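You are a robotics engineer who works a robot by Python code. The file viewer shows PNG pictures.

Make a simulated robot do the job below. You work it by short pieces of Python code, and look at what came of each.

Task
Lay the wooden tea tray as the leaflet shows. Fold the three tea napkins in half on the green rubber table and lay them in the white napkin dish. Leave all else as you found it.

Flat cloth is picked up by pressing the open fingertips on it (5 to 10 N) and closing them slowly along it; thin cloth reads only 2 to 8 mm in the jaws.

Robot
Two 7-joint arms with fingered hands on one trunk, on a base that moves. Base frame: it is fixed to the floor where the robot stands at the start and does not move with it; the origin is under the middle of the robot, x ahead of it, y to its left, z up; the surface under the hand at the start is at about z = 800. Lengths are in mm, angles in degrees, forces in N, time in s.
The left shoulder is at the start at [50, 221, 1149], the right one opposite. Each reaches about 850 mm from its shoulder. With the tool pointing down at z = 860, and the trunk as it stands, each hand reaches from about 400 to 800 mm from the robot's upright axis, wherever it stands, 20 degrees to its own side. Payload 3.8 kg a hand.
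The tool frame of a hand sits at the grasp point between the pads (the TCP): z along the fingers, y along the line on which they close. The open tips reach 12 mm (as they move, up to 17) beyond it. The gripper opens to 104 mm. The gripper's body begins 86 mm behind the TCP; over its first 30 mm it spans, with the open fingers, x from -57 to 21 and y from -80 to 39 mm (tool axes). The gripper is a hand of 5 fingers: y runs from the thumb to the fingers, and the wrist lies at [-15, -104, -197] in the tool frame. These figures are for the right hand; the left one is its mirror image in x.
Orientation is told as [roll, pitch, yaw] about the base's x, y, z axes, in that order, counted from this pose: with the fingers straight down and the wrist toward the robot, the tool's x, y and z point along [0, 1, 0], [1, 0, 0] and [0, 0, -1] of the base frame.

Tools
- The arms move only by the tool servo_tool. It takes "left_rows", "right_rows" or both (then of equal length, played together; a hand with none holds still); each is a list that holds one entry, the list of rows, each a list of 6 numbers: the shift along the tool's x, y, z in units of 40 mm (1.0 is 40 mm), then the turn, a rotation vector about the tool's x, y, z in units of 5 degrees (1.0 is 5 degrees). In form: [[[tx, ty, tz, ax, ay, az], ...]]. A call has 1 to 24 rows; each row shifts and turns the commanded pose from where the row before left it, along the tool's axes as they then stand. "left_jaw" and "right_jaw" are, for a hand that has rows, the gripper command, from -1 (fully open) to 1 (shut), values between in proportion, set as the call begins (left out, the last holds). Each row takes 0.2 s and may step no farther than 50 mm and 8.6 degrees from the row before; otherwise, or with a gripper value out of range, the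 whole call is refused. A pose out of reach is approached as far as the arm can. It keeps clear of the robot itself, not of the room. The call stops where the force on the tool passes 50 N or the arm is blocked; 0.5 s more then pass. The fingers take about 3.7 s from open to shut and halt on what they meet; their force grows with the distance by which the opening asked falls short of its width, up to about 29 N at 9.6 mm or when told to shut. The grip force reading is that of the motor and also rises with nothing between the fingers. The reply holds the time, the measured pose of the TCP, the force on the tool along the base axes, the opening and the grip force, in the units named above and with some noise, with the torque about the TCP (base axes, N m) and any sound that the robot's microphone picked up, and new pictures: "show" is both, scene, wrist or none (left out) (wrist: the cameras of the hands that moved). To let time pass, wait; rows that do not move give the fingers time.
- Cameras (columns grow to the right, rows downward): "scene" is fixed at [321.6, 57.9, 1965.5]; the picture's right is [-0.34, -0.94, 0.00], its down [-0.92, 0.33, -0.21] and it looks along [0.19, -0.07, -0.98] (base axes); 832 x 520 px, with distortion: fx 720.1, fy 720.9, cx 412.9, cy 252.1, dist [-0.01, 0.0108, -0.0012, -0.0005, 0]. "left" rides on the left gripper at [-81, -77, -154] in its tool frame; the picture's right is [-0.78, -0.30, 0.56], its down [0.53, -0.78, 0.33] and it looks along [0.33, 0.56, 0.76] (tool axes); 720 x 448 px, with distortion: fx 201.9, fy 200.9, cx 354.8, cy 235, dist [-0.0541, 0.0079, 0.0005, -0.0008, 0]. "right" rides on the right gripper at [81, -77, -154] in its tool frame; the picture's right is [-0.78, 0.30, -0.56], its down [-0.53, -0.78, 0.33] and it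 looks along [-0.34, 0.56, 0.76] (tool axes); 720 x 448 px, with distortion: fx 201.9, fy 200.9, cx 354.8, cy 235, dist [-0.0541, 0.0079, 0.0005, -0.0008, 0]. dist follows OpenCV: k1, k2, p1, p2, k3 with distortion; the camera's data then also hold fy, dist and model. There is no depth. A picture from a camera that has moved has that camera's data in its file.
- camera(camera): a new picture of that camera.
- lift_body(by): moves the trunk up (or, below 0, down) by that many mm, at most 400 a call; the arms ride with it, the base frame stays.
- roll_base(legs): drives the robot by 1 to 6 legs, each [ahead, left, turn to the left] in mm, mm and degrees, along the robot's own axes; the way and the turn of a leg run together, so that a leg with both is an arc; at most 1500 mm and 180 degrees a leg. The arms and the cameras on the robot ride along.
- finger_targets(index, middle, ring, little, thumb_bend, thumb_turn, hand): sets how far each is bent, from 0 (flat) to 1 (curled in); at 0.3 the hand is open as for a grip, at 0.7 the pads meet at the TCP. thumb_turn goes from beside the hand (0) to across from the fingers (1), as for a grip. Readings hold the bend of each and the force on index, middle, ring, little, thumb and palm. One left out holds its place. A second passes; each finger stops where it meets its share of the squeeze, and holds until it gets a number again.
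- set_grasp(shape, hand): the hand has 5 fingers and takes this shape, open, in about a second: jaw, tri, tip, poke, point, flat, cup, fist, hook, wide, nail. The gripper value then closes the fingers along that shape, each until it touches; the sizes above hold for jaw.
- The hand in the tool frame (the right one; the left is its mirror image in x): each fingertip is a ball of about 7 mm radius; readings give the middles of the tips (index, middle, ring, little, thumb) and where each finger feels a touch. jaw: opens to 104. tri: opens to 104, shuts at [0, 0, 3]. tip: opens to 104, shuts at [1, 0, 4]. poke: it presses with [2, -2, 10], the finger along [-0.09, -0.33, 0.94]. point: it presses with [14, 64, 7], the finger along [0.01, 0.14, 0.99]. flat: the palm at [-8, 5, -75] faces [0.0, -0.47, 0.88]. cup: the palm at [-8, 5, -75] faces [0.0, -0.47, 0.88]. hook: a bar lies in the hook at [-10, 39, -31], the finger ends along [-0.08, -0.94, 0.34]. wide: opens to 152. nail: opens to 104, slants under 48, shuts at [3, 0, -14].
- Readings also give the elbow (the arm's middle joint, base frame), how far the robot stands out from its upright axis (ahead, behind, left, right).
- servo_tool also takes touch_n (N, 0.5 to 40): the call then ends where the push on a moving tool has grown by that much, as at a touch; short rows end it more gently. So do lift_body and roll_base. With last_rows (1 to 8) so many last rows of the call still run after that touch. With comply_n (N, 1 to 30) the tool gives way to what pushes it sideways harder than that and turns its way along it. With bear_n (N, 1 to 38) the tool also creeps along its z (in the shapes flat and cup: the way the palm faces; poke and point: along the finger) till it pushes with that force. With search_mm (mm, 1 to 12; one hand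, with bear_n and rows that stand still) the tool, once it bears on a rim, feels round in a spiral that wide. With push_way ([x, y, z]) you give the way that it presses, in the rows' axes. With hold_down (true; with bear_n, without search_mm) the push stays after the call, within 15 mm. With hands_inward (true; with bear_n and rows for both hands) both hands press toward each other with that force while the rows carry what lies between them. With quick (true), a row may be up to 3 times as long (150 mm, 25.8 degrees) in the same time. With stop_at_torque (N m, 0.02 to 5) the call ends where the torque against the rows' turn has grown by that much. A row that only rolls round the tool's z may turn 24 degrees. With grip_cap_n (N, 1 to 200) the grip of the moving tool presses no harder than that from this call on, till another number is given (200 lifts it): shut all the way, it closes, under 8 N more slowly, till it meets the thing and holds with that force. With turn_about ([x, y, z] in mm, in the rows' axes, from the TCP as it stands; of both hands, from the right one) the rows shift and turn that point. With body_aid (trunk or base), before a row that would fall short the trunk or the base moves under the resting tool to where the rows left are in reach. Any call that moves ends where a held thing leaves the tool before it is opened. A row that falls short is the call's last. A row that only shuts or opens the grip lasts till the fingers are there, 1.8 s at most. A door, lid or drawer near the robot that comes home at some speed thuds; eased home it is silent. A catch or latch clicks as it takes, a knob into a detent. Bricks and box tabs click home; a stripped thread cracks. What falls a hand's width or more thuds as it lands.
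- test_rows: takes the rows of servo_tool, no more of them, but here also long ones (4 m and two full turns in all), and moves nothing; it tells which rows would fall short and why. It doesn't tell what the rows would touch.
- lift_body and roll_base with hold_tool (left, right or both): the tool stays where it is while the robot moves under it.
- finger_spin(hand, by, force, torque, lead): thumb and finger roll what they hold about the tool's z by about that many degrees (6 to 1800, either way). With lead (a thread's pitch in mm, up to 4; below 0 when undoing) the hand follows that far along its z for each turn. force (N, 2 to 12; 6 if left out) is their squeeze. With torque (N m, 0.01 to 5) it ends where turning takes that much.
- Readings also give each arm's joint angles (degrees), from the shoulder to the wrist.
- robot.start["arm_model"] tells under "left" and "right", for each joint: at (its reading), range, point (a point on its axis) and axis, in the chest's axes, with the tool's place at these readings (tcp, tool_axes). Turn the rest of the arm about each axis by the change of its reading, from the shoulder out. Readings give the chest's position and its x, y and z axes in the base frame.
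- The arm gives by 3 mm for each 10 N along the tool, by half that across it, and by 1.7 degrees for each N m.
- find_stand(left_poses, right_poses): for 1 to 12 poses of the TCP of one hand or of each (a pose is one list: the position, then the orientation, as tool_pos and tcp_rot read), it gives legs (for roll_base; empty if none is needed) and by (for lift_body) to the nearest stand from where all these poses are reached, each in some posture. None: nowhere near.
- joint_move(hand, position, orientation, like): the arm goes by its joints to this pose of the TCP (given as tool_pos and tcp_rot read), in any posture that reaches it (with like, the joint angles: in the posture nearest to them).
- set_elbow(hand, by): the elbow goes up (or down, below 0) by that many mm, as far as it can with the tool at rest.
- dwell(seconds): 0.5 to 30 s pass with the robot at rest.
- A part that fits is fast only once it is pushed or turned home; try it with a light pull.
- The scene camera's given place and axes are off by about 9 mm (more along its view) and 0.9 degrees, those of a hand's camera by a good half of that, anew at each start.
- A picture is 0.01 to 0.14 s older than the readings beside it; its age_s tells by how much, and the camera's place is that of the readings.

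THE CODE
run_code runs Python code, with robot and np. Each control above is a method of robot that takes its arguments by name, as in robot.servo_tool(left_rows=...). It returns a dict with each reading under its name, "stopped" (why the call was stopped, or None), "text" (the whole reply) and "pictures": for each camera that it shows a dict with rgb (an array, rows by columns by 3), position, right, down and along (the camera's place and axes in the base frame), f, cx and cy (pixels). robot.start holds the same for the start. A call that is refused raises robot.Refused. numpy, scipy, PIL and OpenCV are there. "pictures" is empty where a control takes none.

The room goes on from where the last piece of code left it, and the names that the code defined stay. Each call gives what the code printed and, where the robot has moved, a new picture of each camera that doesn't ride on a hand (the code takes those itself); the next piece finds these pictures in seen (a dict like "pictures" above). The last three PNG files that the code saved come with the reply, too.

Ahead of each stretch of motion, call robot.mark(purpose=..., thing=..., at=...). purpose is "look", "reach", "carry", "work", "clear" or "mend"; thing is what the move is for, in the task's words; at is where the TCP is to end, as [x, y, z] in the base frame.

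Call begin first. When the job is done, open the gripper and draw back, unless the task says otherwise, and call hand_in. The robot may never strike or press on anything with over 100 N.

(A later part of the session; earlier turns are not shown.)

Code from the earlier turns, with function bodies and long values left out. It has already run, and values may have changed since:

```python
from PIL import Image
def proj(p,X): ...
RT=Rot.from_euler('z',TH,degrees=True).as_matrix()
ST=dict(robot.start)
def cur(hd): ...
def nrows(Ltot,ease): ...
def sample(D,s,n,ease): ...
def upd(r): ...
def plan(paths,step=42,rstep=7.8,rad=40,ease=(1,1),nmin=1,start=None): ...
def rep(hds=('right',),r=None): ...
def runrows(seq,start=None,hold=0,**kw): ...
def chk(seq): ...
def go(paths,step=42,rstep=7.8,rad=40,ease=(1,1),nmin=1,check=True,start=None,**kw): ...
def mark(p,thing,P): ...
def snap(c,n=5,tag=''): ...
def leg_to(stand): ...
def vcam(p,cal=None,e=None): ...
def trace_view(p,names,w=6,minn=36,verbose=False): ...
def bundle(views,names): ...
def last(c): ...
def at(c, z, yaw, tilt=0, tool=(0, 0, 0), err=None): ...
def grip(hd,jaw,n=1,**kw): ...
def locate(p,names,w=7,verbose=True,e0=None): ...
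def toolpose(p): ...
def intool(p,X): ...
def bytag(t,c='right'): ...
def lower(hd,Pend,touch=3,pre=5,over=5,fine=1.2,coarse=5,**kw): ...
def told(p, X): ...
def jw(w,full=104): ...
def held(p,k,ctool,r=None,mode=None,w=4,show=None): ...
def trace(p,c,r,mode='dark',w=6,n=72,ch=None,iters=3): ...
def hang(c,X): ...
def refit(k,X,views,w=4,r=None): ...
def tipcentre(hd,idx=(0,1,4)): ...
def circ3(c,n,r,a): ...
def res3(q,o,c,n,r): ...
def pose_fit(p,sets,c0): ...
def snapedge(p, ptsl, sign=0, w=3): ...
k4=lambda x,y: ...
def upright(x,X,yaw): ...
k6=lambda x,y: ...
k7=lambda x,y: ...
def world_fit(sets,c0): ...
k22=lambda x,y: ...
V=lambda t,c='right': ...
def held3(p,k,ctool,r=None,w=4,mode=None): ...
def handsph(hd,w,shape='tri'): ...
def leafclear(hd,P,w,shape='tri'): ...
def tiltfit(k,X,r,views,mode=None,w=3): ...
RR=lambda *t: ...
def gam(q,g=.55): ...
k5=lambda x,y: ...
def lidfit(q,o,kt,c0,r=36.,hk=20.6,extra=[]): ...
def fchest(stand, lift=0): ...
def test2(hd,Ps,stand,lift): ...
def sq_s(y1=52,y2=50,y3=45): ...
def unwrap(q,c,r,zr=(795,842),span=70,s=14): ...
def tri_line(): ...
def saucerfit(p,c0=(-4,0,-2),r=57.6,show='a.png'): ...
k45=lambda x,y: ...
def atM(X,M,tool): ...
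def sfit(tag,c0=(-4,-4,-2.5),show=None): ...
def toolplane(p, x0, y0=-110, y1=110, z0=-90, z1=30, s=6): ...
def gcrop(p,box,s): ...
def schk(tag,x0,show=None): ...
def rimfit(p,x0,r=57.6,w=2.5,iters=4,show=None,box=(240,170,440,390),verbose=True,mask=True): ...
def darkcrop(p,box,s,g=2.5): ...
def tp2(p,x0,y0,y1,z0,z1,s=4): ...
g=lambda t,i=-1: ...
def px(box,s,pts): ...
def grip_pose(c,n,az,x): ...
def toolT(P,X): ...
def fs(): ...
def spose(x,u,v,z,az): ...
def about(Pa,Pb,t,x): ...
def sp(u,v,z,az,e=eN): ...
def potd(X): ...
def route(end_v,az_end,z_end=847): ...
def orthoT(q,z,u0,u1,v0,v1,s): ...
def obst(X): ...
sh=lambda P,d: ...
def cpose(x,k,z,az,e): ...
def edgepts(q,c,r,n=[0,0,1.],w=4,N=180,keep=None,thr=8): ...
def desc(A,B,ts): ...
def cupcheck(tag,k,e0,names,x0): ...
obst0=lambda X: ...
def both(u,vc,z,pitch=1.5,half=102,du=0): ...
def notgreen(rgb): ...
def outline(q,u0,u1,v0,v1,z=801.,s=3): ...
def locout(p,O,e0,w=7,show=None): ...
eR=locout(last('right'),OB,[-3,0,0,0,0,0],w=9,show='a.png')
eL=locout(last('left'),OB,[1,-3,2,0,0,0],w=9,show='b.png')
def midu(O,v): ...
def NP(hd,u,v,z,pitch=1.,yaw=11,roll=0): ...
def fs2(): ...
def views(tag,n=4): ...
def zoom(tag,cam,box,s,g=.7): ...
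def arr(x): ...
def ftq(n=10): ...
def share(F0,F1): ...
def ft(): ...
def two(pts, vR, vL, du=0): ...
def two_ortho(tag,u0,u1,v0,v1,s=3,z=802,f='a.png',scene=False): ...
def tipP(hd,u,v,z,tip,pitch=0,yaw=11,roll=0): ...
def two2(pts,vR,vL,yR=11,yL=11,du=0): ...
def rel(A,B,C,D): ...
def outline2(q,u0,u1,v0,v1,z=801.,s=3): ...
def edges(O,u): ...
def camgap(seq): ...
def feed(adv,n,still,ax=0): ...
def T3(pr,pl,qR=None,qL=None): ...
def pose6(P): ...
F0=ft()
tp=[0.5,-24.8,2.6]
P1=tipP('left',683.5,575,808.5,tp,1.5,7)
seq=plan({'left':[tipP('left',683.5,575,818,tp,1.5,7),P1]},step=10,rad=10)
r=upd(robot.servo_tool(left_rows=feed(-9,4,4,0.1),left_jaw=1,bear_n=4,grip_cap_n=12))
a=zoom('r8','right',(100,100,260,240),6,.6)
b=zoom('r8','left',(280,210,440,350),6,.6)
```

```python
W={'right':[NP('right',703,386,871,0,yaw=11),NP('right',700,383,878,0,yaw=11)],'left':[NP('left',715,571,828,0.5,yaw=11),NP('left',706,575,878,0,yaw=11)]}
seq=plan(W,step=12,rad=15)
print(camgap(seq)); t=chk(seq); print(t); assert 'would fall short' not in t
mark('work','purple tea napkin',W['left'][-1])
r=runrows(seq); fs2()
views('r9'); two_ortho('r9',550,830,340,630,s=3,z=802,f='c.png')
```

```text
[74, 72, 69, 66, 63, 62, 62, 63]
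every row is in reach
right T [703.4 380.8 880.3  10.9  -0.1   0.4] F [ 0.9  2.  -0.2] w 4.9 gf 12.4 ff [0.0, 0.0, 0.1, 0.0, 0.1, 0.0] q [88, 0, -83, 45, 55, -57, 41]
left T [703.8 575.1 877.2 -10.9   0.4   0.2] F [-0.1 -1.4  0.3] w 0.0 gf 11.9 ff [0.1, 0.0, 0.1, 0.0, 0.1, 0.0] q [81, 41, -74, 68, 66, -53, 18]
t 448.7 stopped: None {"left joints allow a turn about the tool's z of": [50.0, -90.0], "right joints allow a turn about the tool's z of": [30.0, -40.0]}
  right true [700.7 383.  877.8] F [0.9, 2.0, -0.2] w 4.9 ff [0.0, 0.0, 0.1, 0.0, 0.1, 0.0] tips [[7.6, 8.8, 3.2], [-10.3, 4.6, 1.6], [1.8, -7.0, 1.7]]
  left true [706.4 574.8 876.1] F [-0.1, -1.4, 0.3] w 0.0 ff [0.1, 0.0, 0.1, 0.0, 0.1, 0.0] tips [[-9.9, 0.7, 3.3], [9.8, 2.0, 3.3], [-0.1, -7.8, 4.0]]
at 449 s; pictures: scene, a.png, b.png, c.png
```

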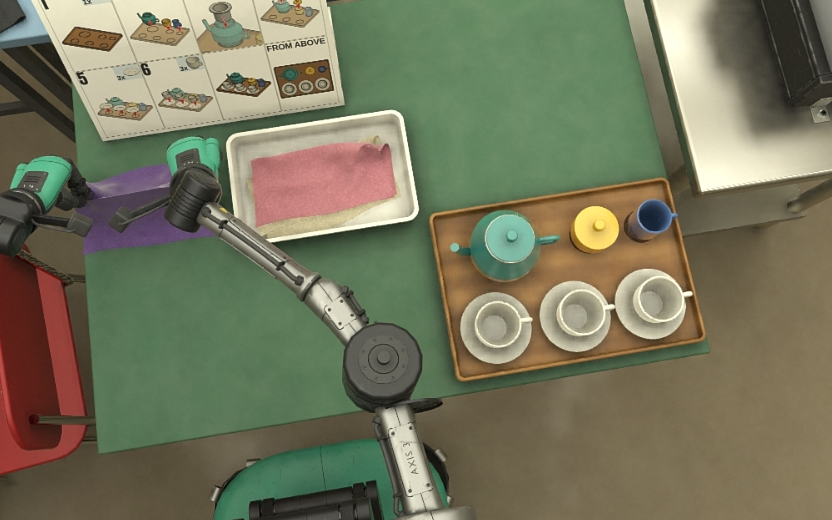

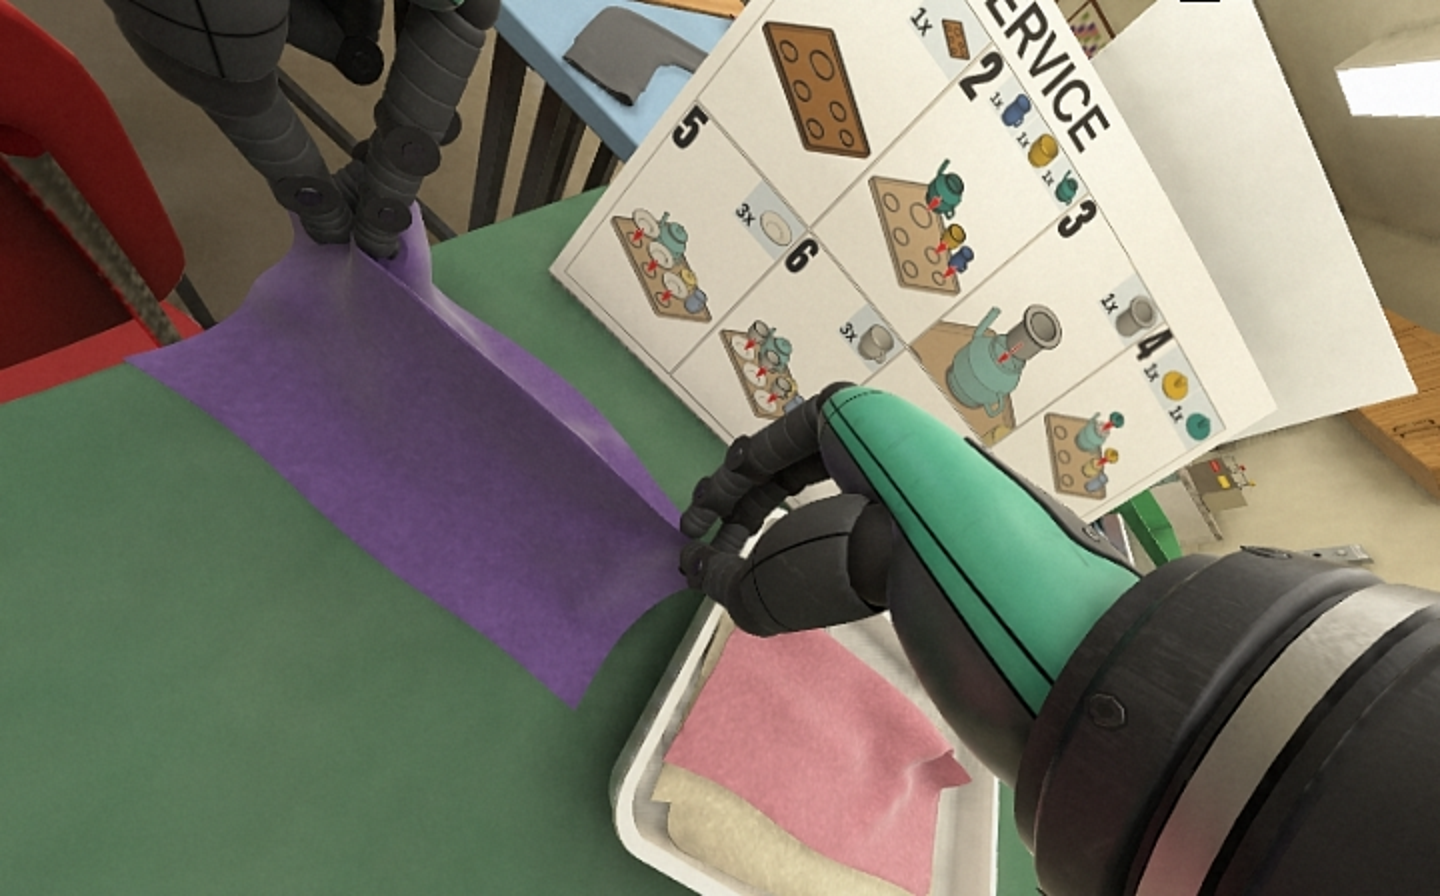

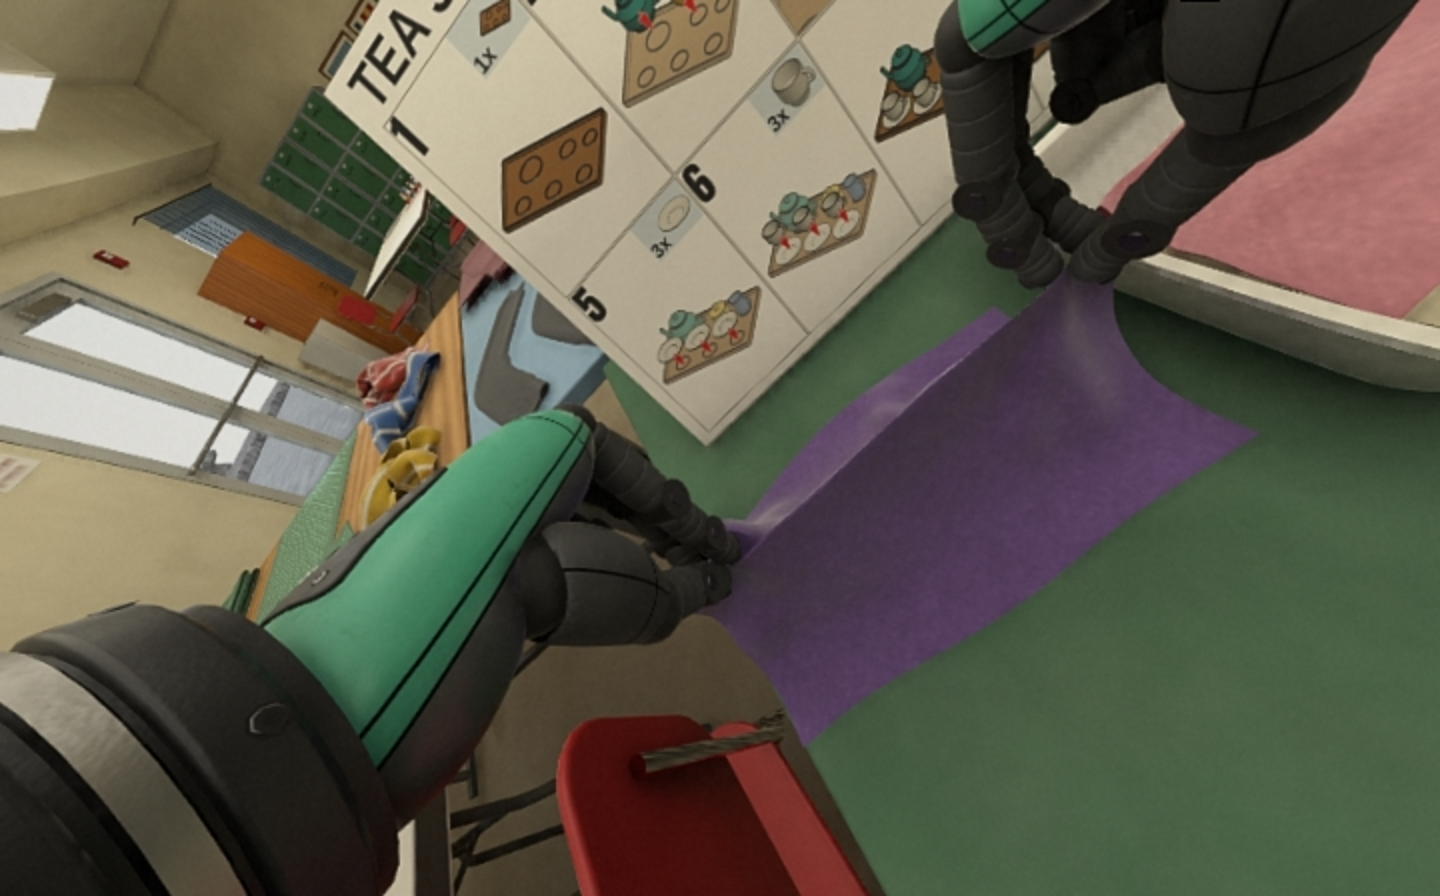

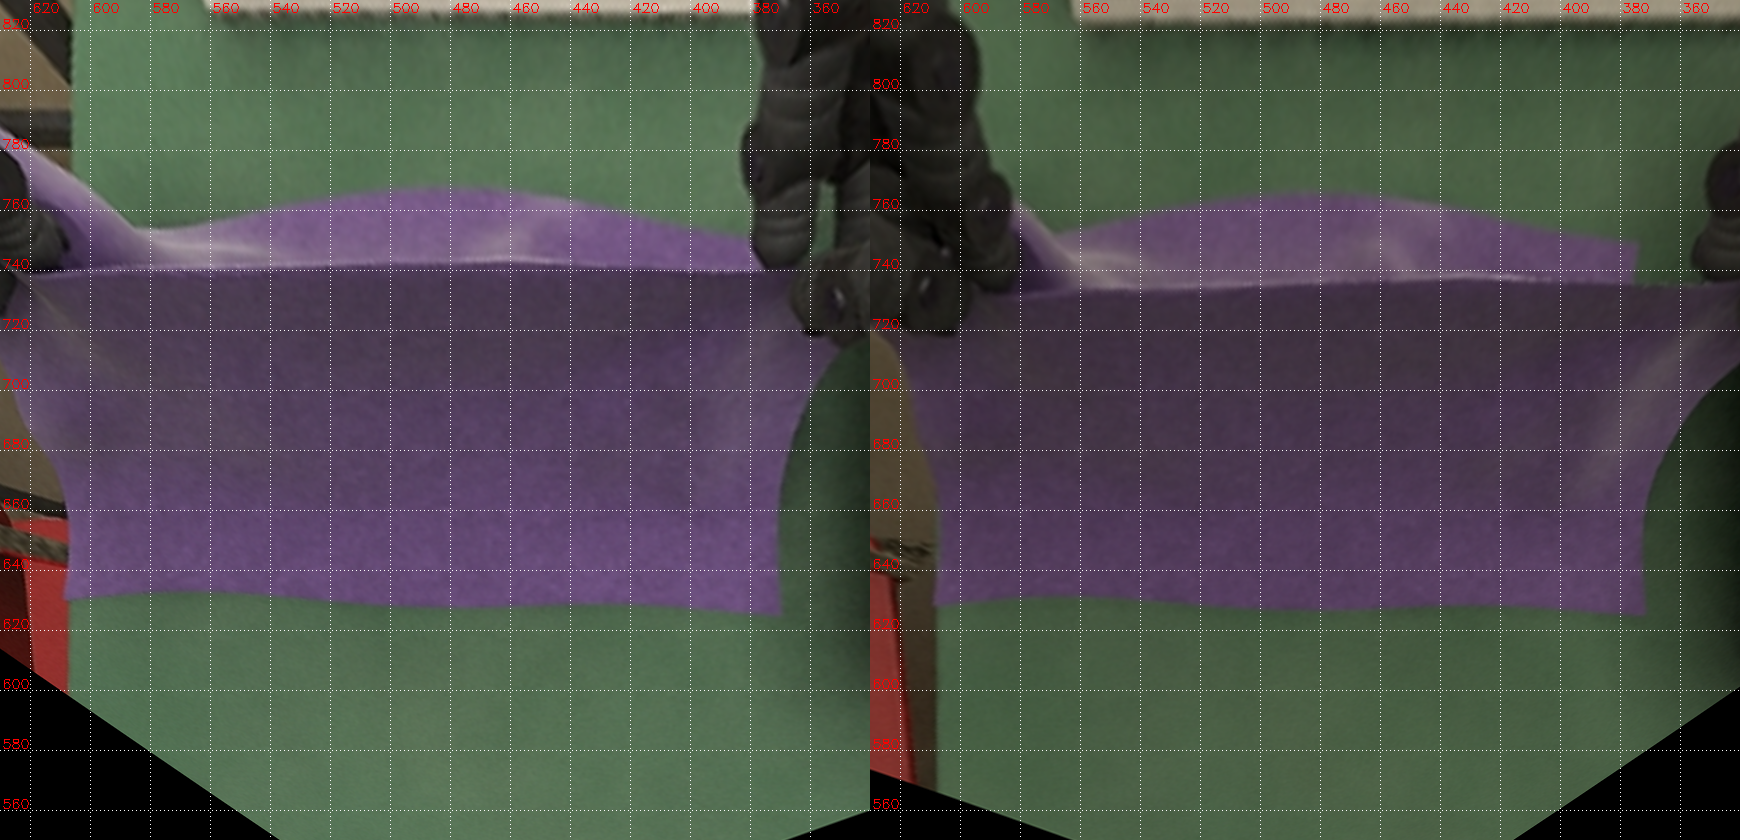

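```python
W={'right':[NP('right',699,384,895,0,yaw=11),NP('right',696,383,942,0,yaw=11)],'left':[NP('left',703,572,895,0,yaw=11),NP('left',700,571,942,0,yaw=11)]}
seq=plan(W,step=14,rad=15)
print(camgap(seq)); t=chk(seq); print(t); assert 'would fall short' not in t
mark('work','purple tea napkin',W['left'][-1])
r=runrows(seq); fs2()
views('s0')
a=zoom('s0','right',(80,70,380,330),3,.6); b=zoom('s0','left',(330,100,630,360),3,.6); c=zoom('s0','scene',(10,120,270,280),5,.6)
Image.fromarray(np.hstack([a,b])).save('a.png'); Image.fromarray(c).save('b.png')
```

```text
[62, 60, 59, 59, 59, 59, 58]
every row is in reach
right T [698.3 381.2 944.5  11.4   0.2  -0.2] F [ 0.9  0.8 -0.2] w 4.9 gf 11.6 ff [0.0, 0.1, 0.0, 0.0, 0.0, 0.0] q [92, 2, -80, 50, 56, -64, 40]
left T [697.4 572.4 942.6 -11.3  -0.2  -0.3] F [-0.1 -0.5  0.2] w 0.0 gf 12.1 ff [0.1, 0.0, 0.0, 0.0, 0.1, 0.0] q [87, 43, -73, 71, 69, -60, 18]
t 450.6 stopped: None {"left joints allow a turn about the tool's z of": [50.0, -90.0], "right joints allow a turn about the tool's z of": [40.0, -40.0]}
  right true [695.5 383.4 942. ] F [0.9, 0.8, -0.2] w 4.9 ff [0.0, 0.1, 0.0, 0.0, 0.0, 0.0] tips [[7.6, 8.8, 3.2], [-10.3, 4.6, 1.6], [1.8, -7.0, 1.7]]
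  left true [700.  572.1 941.5] F [-0.1, -0.5, 0.2] w 0.0 ff [0.1, 0.0, 0.0, 0.0, 0.1, 0.0] tips [[-9.9, 0.7, 3.3], [9.8, 2.0, 3.3], [-0.1, -7.8, 4.0]]
at 451 s; pictures: scene, a.png, b.png
```

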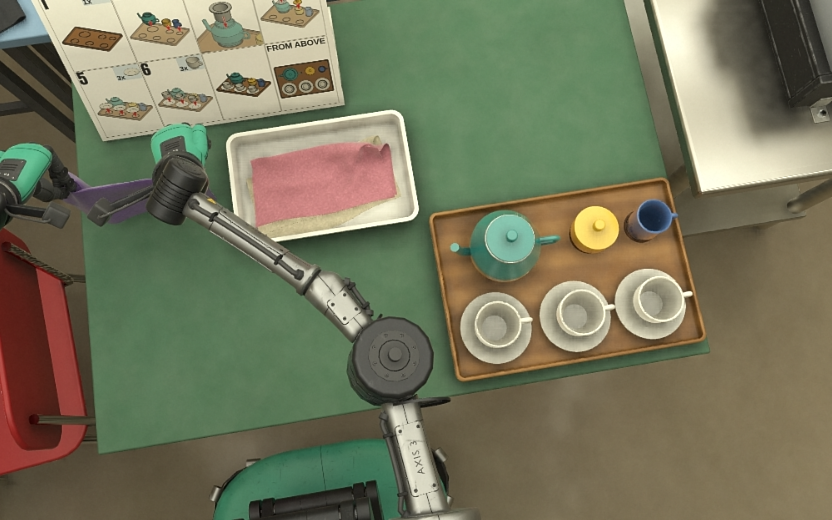

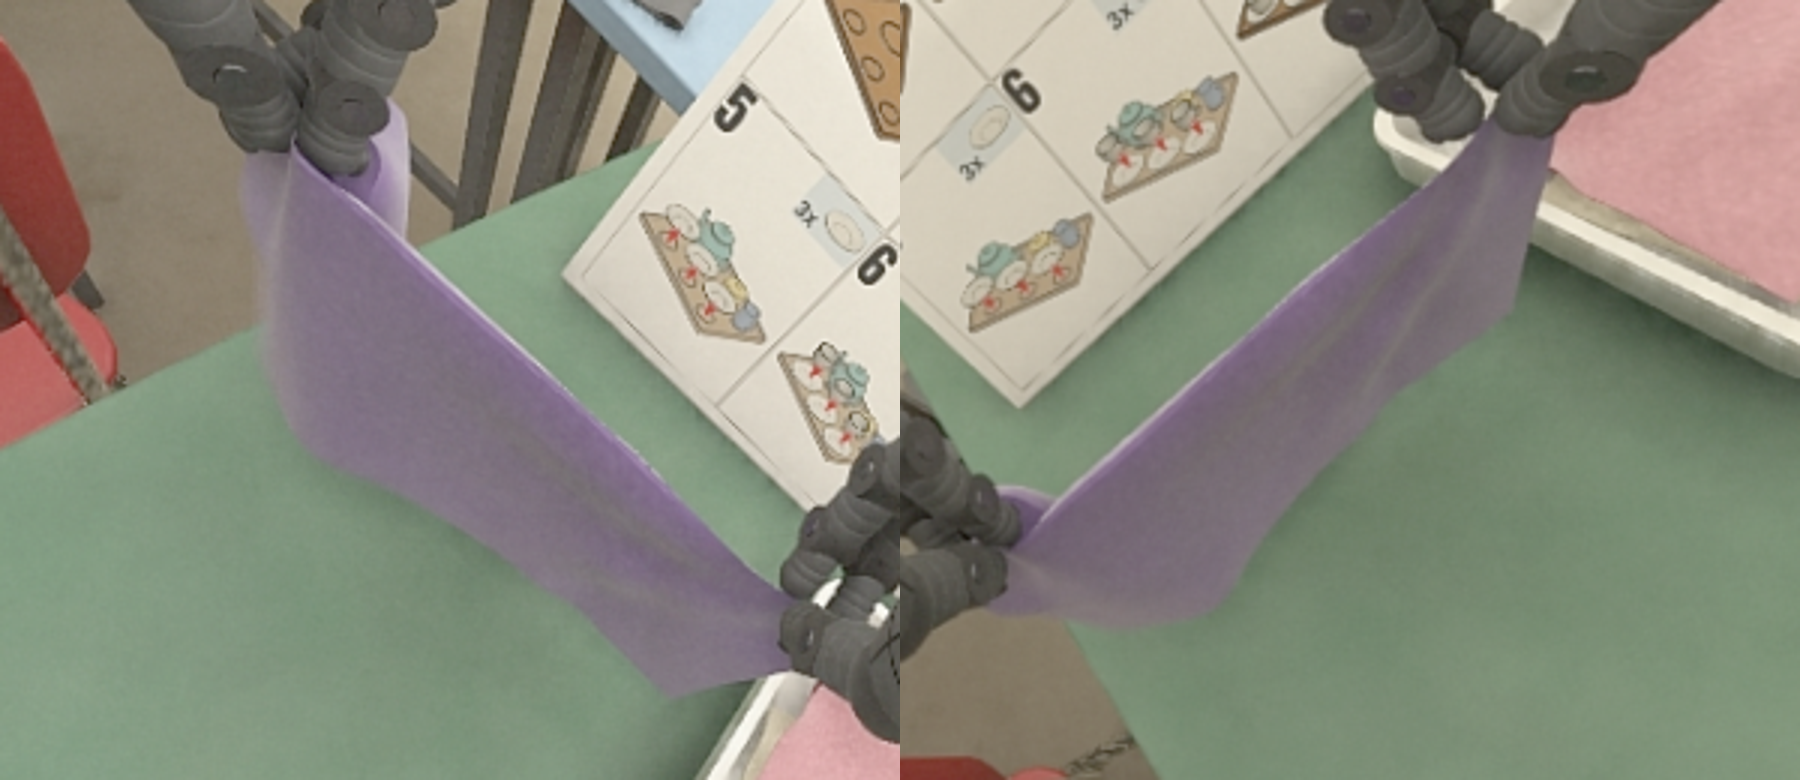

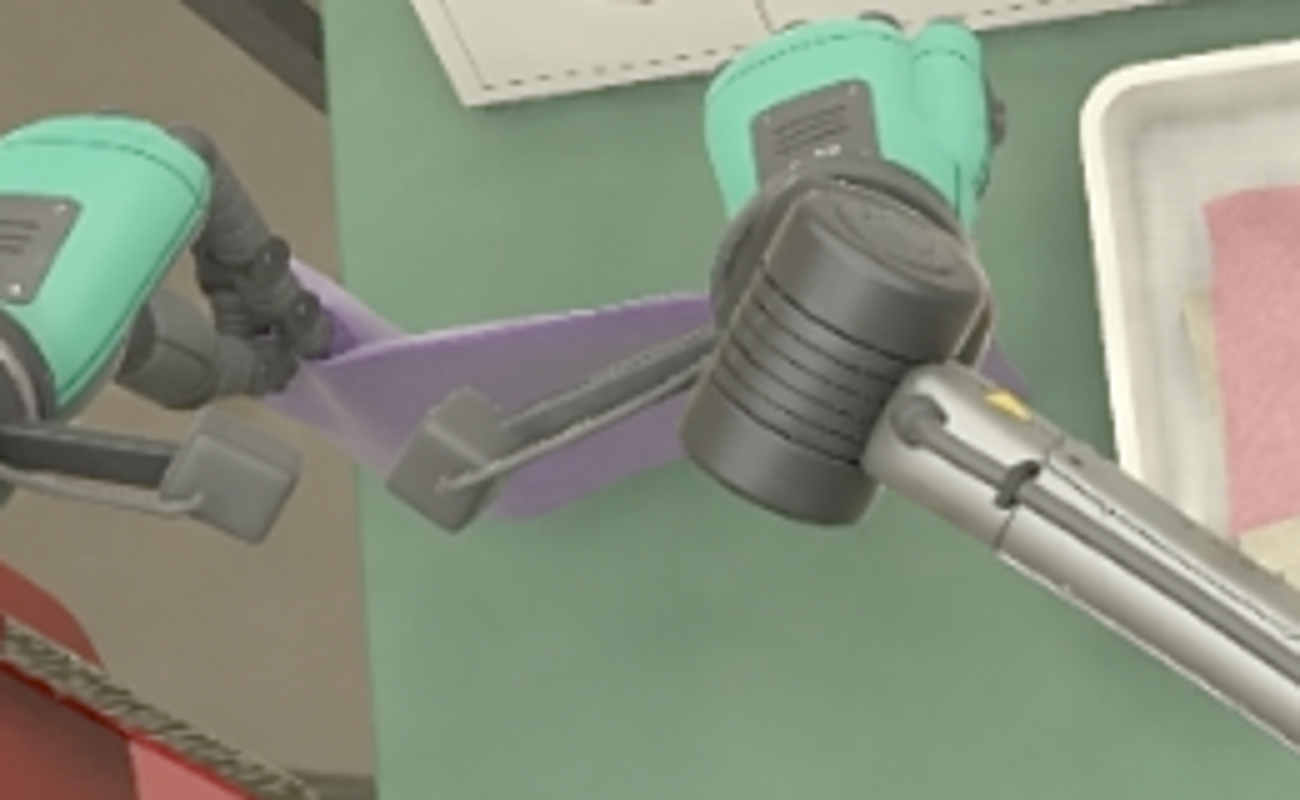

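```python
qR=vcam(bytag('s0','right'),None,eR); qL=vcam(bytag('s0','left'),None,eL)
def TZ(zr,zl): 
    return T3((2*(80+zr[0]/3),2*(70+zr[1]/3)),(2*(330+(zl[0]-900)/3),2*(100+zl[1]/3)),qR,qL)
TZ((670,697),(1510,313)); TZ((325,463),(1235,585)); TZ((295,430),(1200,615)); TZ((578,603),(1395,392)); TZ((495,548),(1322,470))
a=zoom('s0','right',(140,80,260,250),6,.5); b=zoom('s0','left',(330,230,480,330),6,.5)
im=Image.new('RGB',(1620,1020)); im.paste(Image.fromarray(a),(0,0)); im.paste(Image.fromarray(b),(720,0)); im.save('a.png')
```

```text
[686.5 371.5 808.4] [array([ 0.1, -0.1]), array([0.1, 0.1])]
[660.4 525.5 857.8] [array([ 0.4, -0.3]), array([0.3, 0.4])]
[662.9 543.5 848.6] [array([-1.1,  0.6]), array([-0.5, -0.9])]
[683.8 432.9 838.1] [array([-0.1,  0.1]), array([-0.1, -0.1])]
[681.2 471.6 830.1] [array([-0.7,  0.5]), array([-0.5, -0.7])]
at 451 s; pictures: a.png
```

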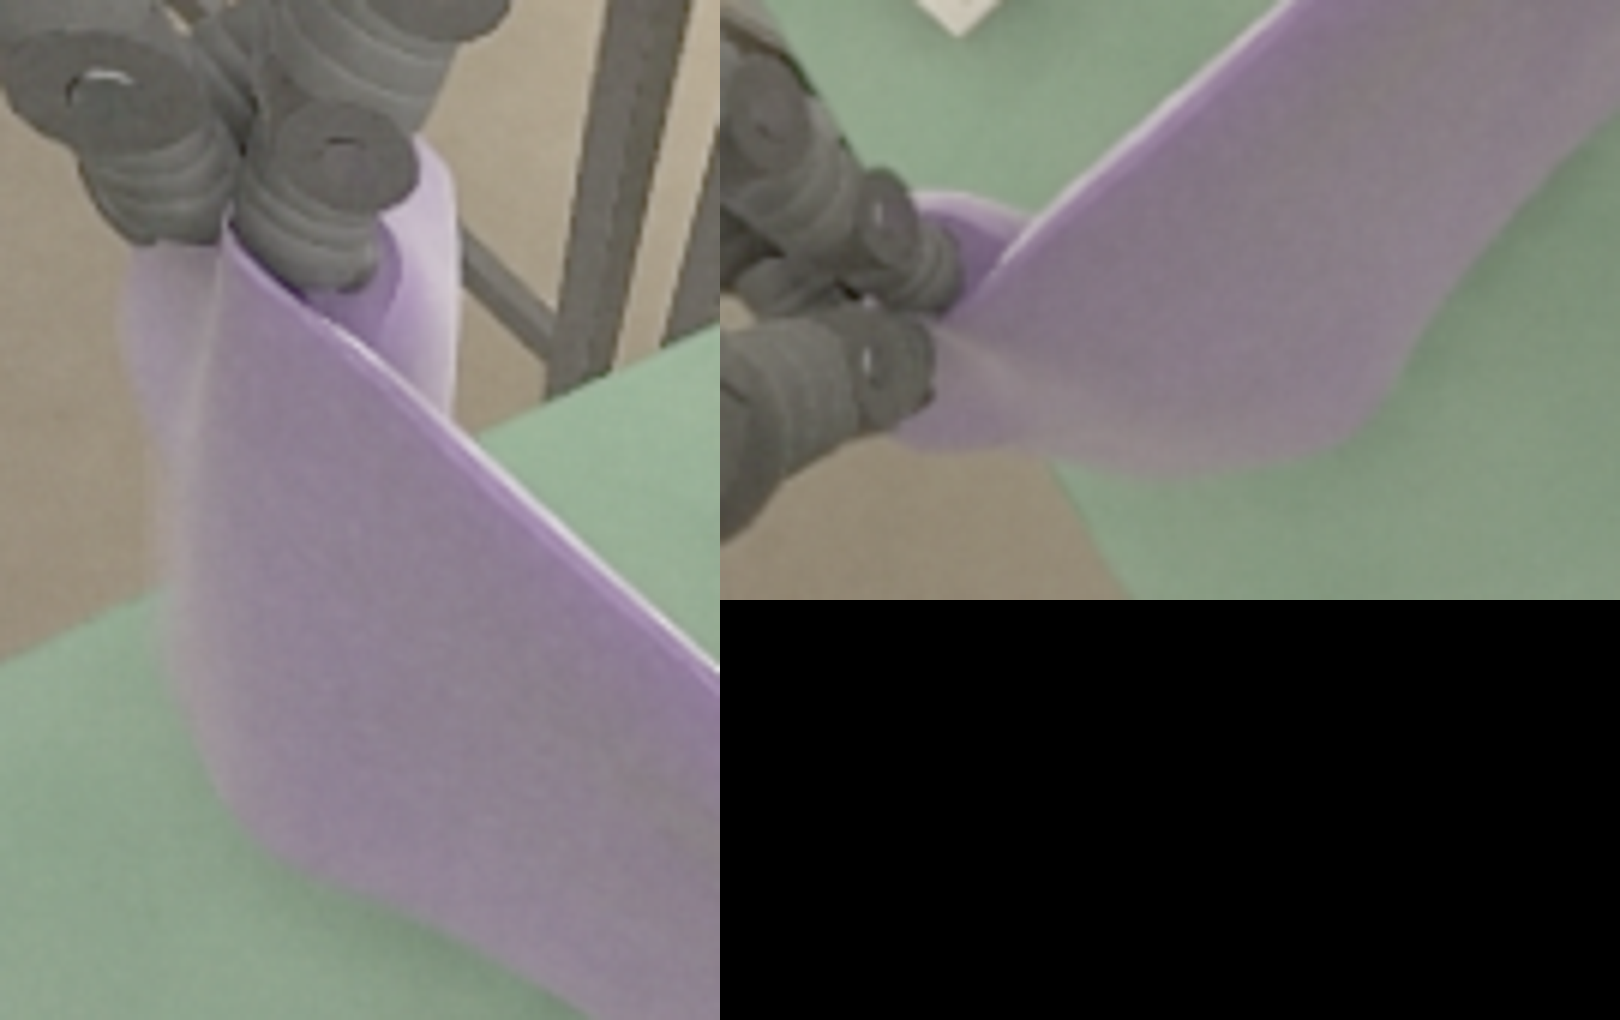

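```python
pts=[(660,950,-1),(600,950,-2),(590,932,-2),(598,908,-2),(628,880,-1),(662,848,0),(686,826,0),(695,819,0)]
W={'right':[NP('right',u,381,z,p) for u,z,p in pts],'left':[NP('left',u+4,569,z,p) for u,z,p in pts]}
seq=plan(W,step=15,rad=22)
print(len(seq['right']),min(camgap(seq))); t=chk(seq); print(t); assert 'would fall short' not in t
mark('work','purple tea napkin',W['right'][-1])
r=runrows(seq); fs2()
views('s1'); two_ortho('s1',540,760,330,630,s=3,z=803,f='c.png')
```

```text
20 56
every row is in reach
right T [697.6 377.8 821.1  10.9  -0.4  -0.3] F [0.5 0.4 0. ] w 4.7 gf 11.6 ff [0.0, 0.1, 0.0, 0.0, 0.0, 0.0] q [82, -1, -84, 42, 51, -52, 41]
left T [696.7 569.2 820.2 -11.1  -0.1   0.1] F [-0.5  0.2  0.3] w 0.0 gf 12.1 ff [0.1, 0.0, 0.0, 0.0, 0.1, 0.0] q [76, 40, -76, 66, 64, -47, 19]
t 456.0 stopped: None {"left joints allow a turn about the tool's z of": [50.0, -90.0], "right joints allow a turn about the tool's z of": [30.0, -30.0]}
  right true [694.8 380.  818.6] F [0.5, 0.4, 0.0] w 4.7 ff [0.0, 0.1, 0.0, 0.0, 0.0, 0.0] tips [[7.6, 8.8, 3.2], [-9.4, 2.2, 1.9], [1.5, -3.5, -0.2]]
  left true [699.2 568.9 819.1] F [-0.5, 0.2, 0.3] w 0.0 ff [0.1, 0.0, 0.0, 0.0, 0.1, 0.0] tips [[-9.9, 0.7, 3.3], [9.8, 2.0, 3.3], [-0.1, -7.8, 4.0]]
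at 456 s; pictures: scene, a.png, b.png, c.png
```

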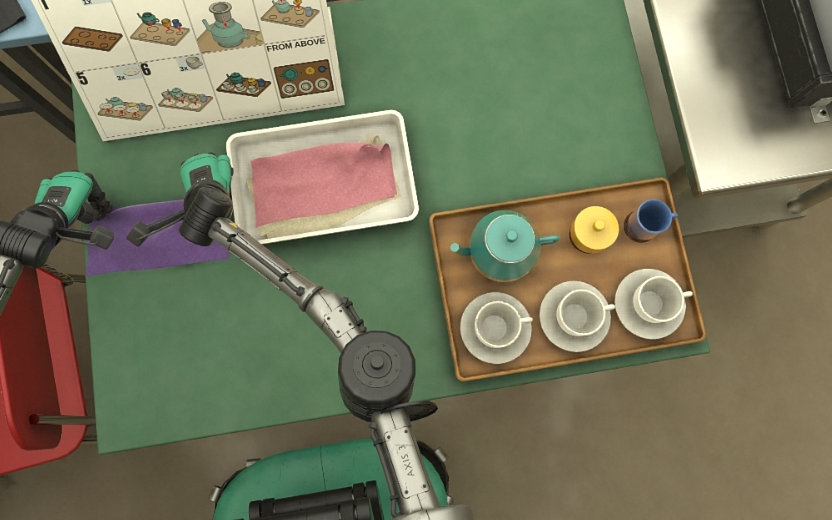

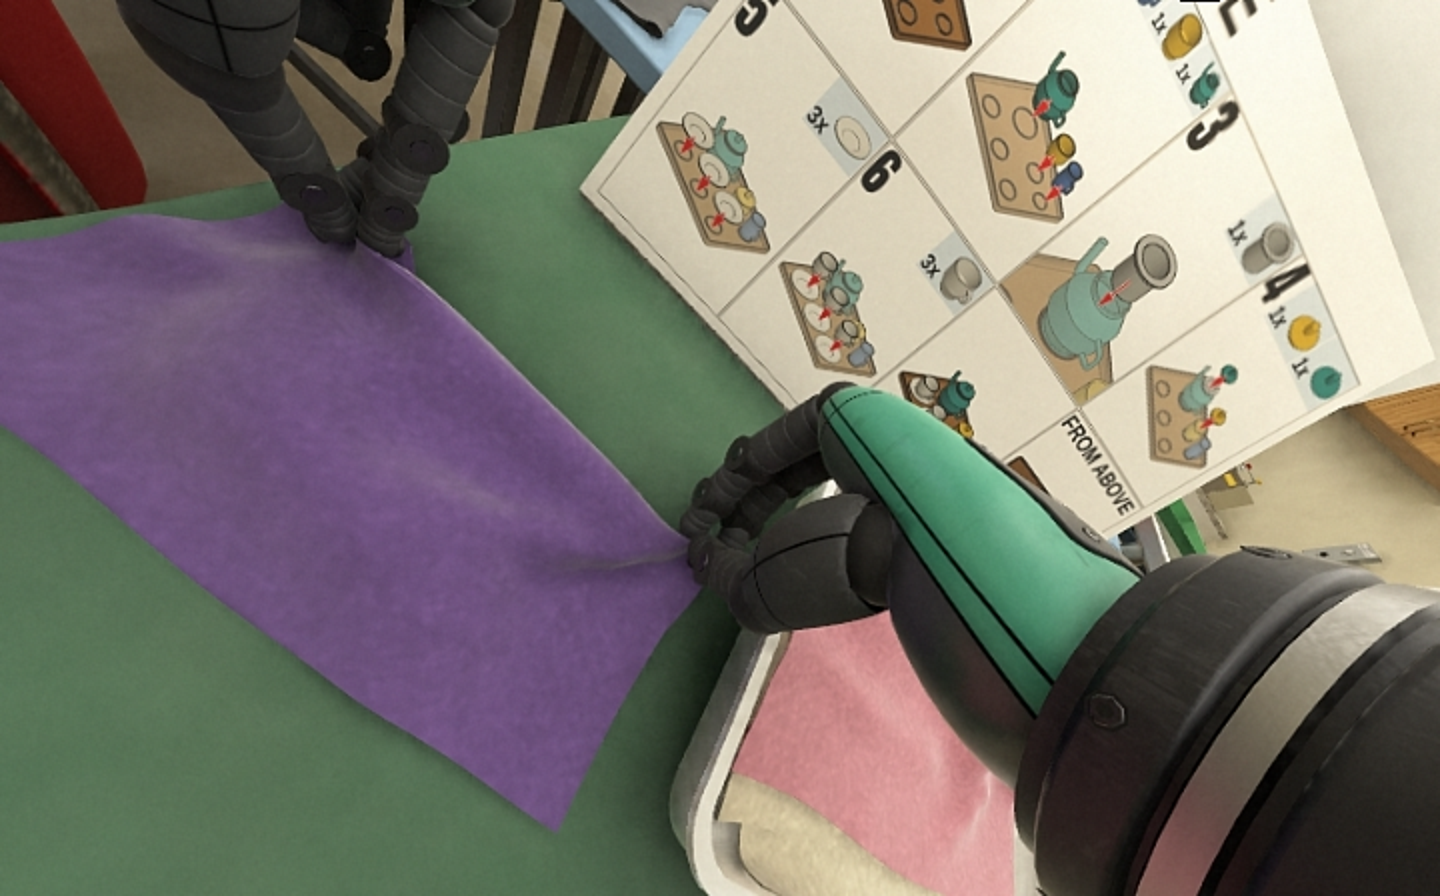

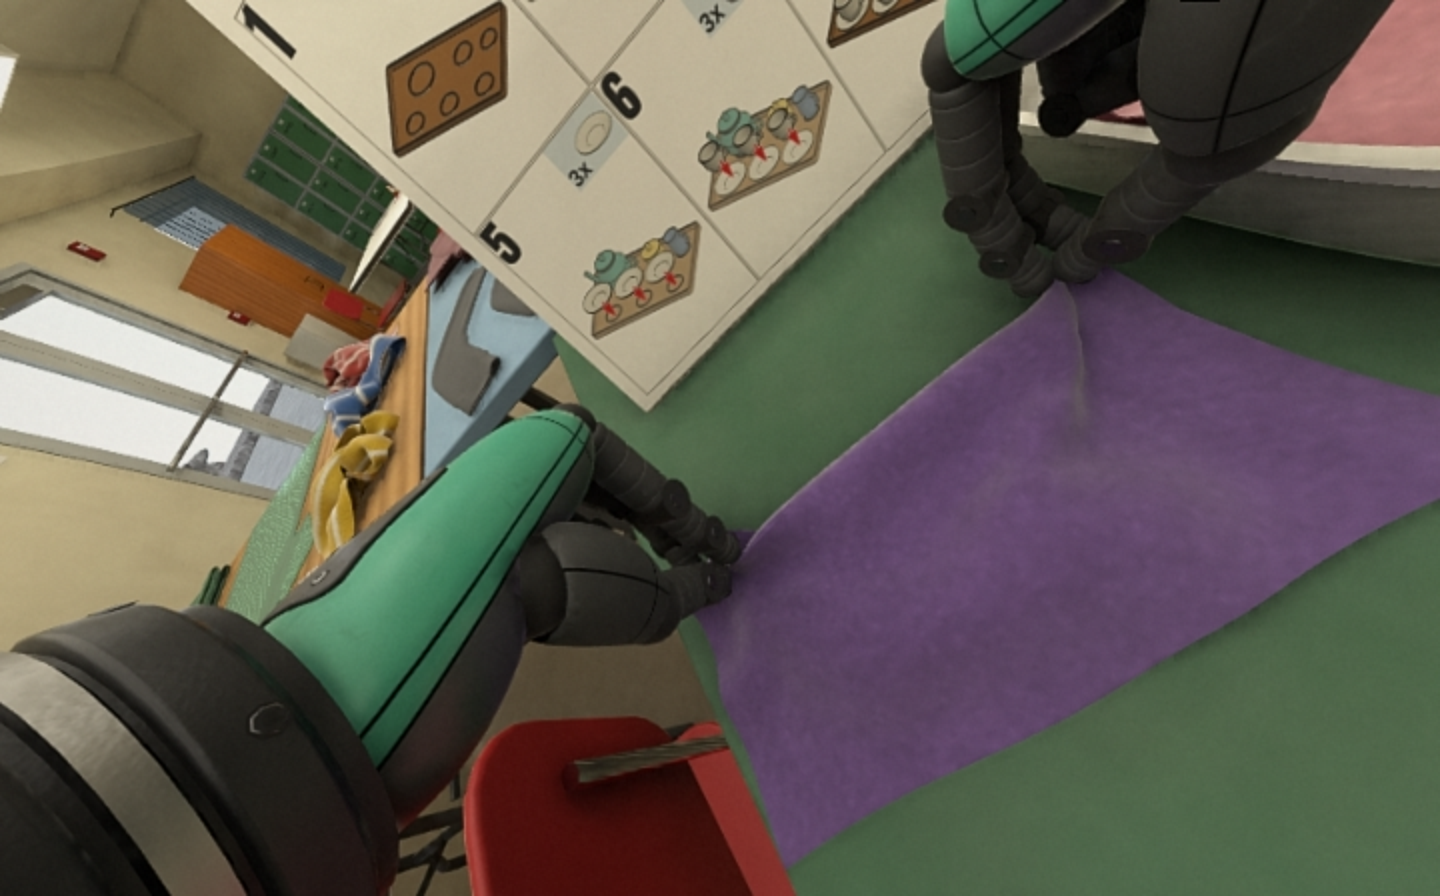

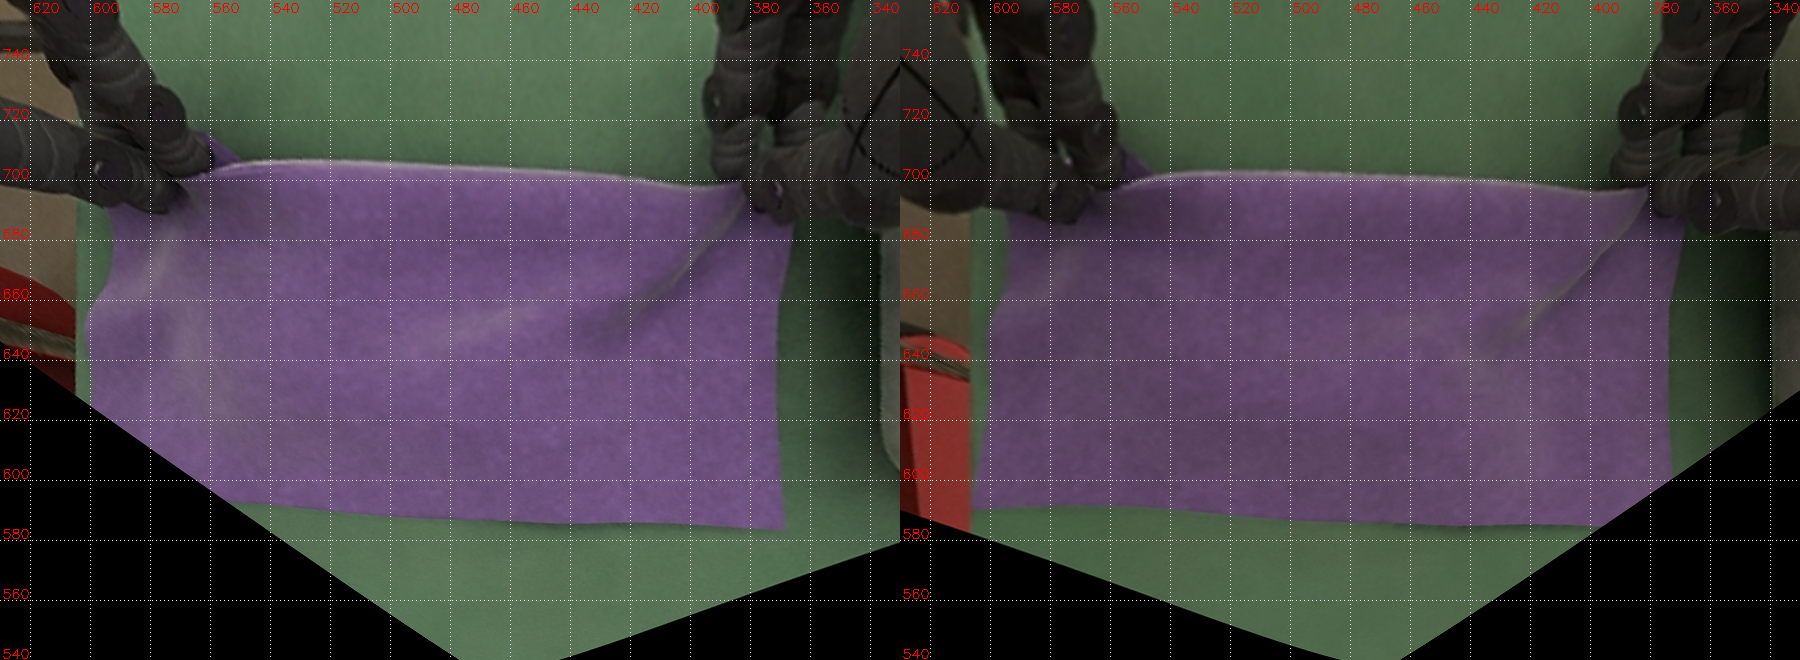

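```python
import cv2
def shade(tag,cam,e,u0,u1,v0,v1,z=805,s=3,sig=4):
    q=vcam(bytag(tag,cam),None,e) if cam!='scene' else vcam(bytag(tag,cam))
    uu,vv=np.meshgrid(np.linspace(u1,u0,int((u1-u0)*s)),np.linspace(v1,v0,int((v1-v0)*s)),indexing='ij')
    X=(RT@np.stack([uu.ravel(),vv.ravel(),np.full(uu.size,z)])).T
    px=np.array(proj(q,X)).reshape(uu.shape+(2,)).astype(np.float32)
    im=cv2.remap(q['rgb'].astype(np.float32),px[...,0],px[...,1],cv2.INTER_CUBIC)
    m=((im[...,2]-im[...,1])>12).astype(np.float32); g=im.mean(2)
    gs=cv2.GaussianBlur(g*m,(0,0),sig)/(cv2.GaussianBlur(m,(0,0),sig)+1e-6); gl=cv2.GaussianBlur(g*m,(0,0),40)/(cv2.GaussianBlur(m,(0,0),40)+1e-6)
    o=np.clip(128+(gs/gl-1)*900,0,255)*m
    o=np.stack([o]*3,2).astype(np.uint8)
    for u in range(int(np.ceil(u0/20)*20),u1,20):
        y=int((u1-u)*s); o[y:y+1,::6]=(255,0,0); cv2.putText(o,str(u),(2,y),0,.4,(255,255,0))
    for v in range(int(np.ceil(v0/20)*20),v1,20):
        x=int((v1-v)*s); o[::6,x:x+1]=(255,0,0); cv2.putText(o,str(v),(x,12),0,.4,(255,255,0))
    return o
Image.fromarray(np.vstack([np.hstack([shade('s1','right',eR,560,730,340,630),shade('s1','left',eL,560,730,340,630)]),np.hstack([shade('s1','scene',None,560,730,340,630)]*2)])).save('a.png')
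a=zoom('s1','right',(100,60,240,180),6,.6); b=zoom('s1','left',(470,90,610,210),6,.6)
Image.fromarray(np.hstack([a,b])).save('b.png')
```

```text
code230:10: RuntimeWarning: invalid value encountered in divide
  o=np.clip(128+(gs/gl-1)*900,0,255)*m
code230:11: RuntimeWarning: invalid value encountered in cast
  o=np.stack([o]*3,2).astype(np.uint8)
at 456 s; pictures: a.png, b.png
```

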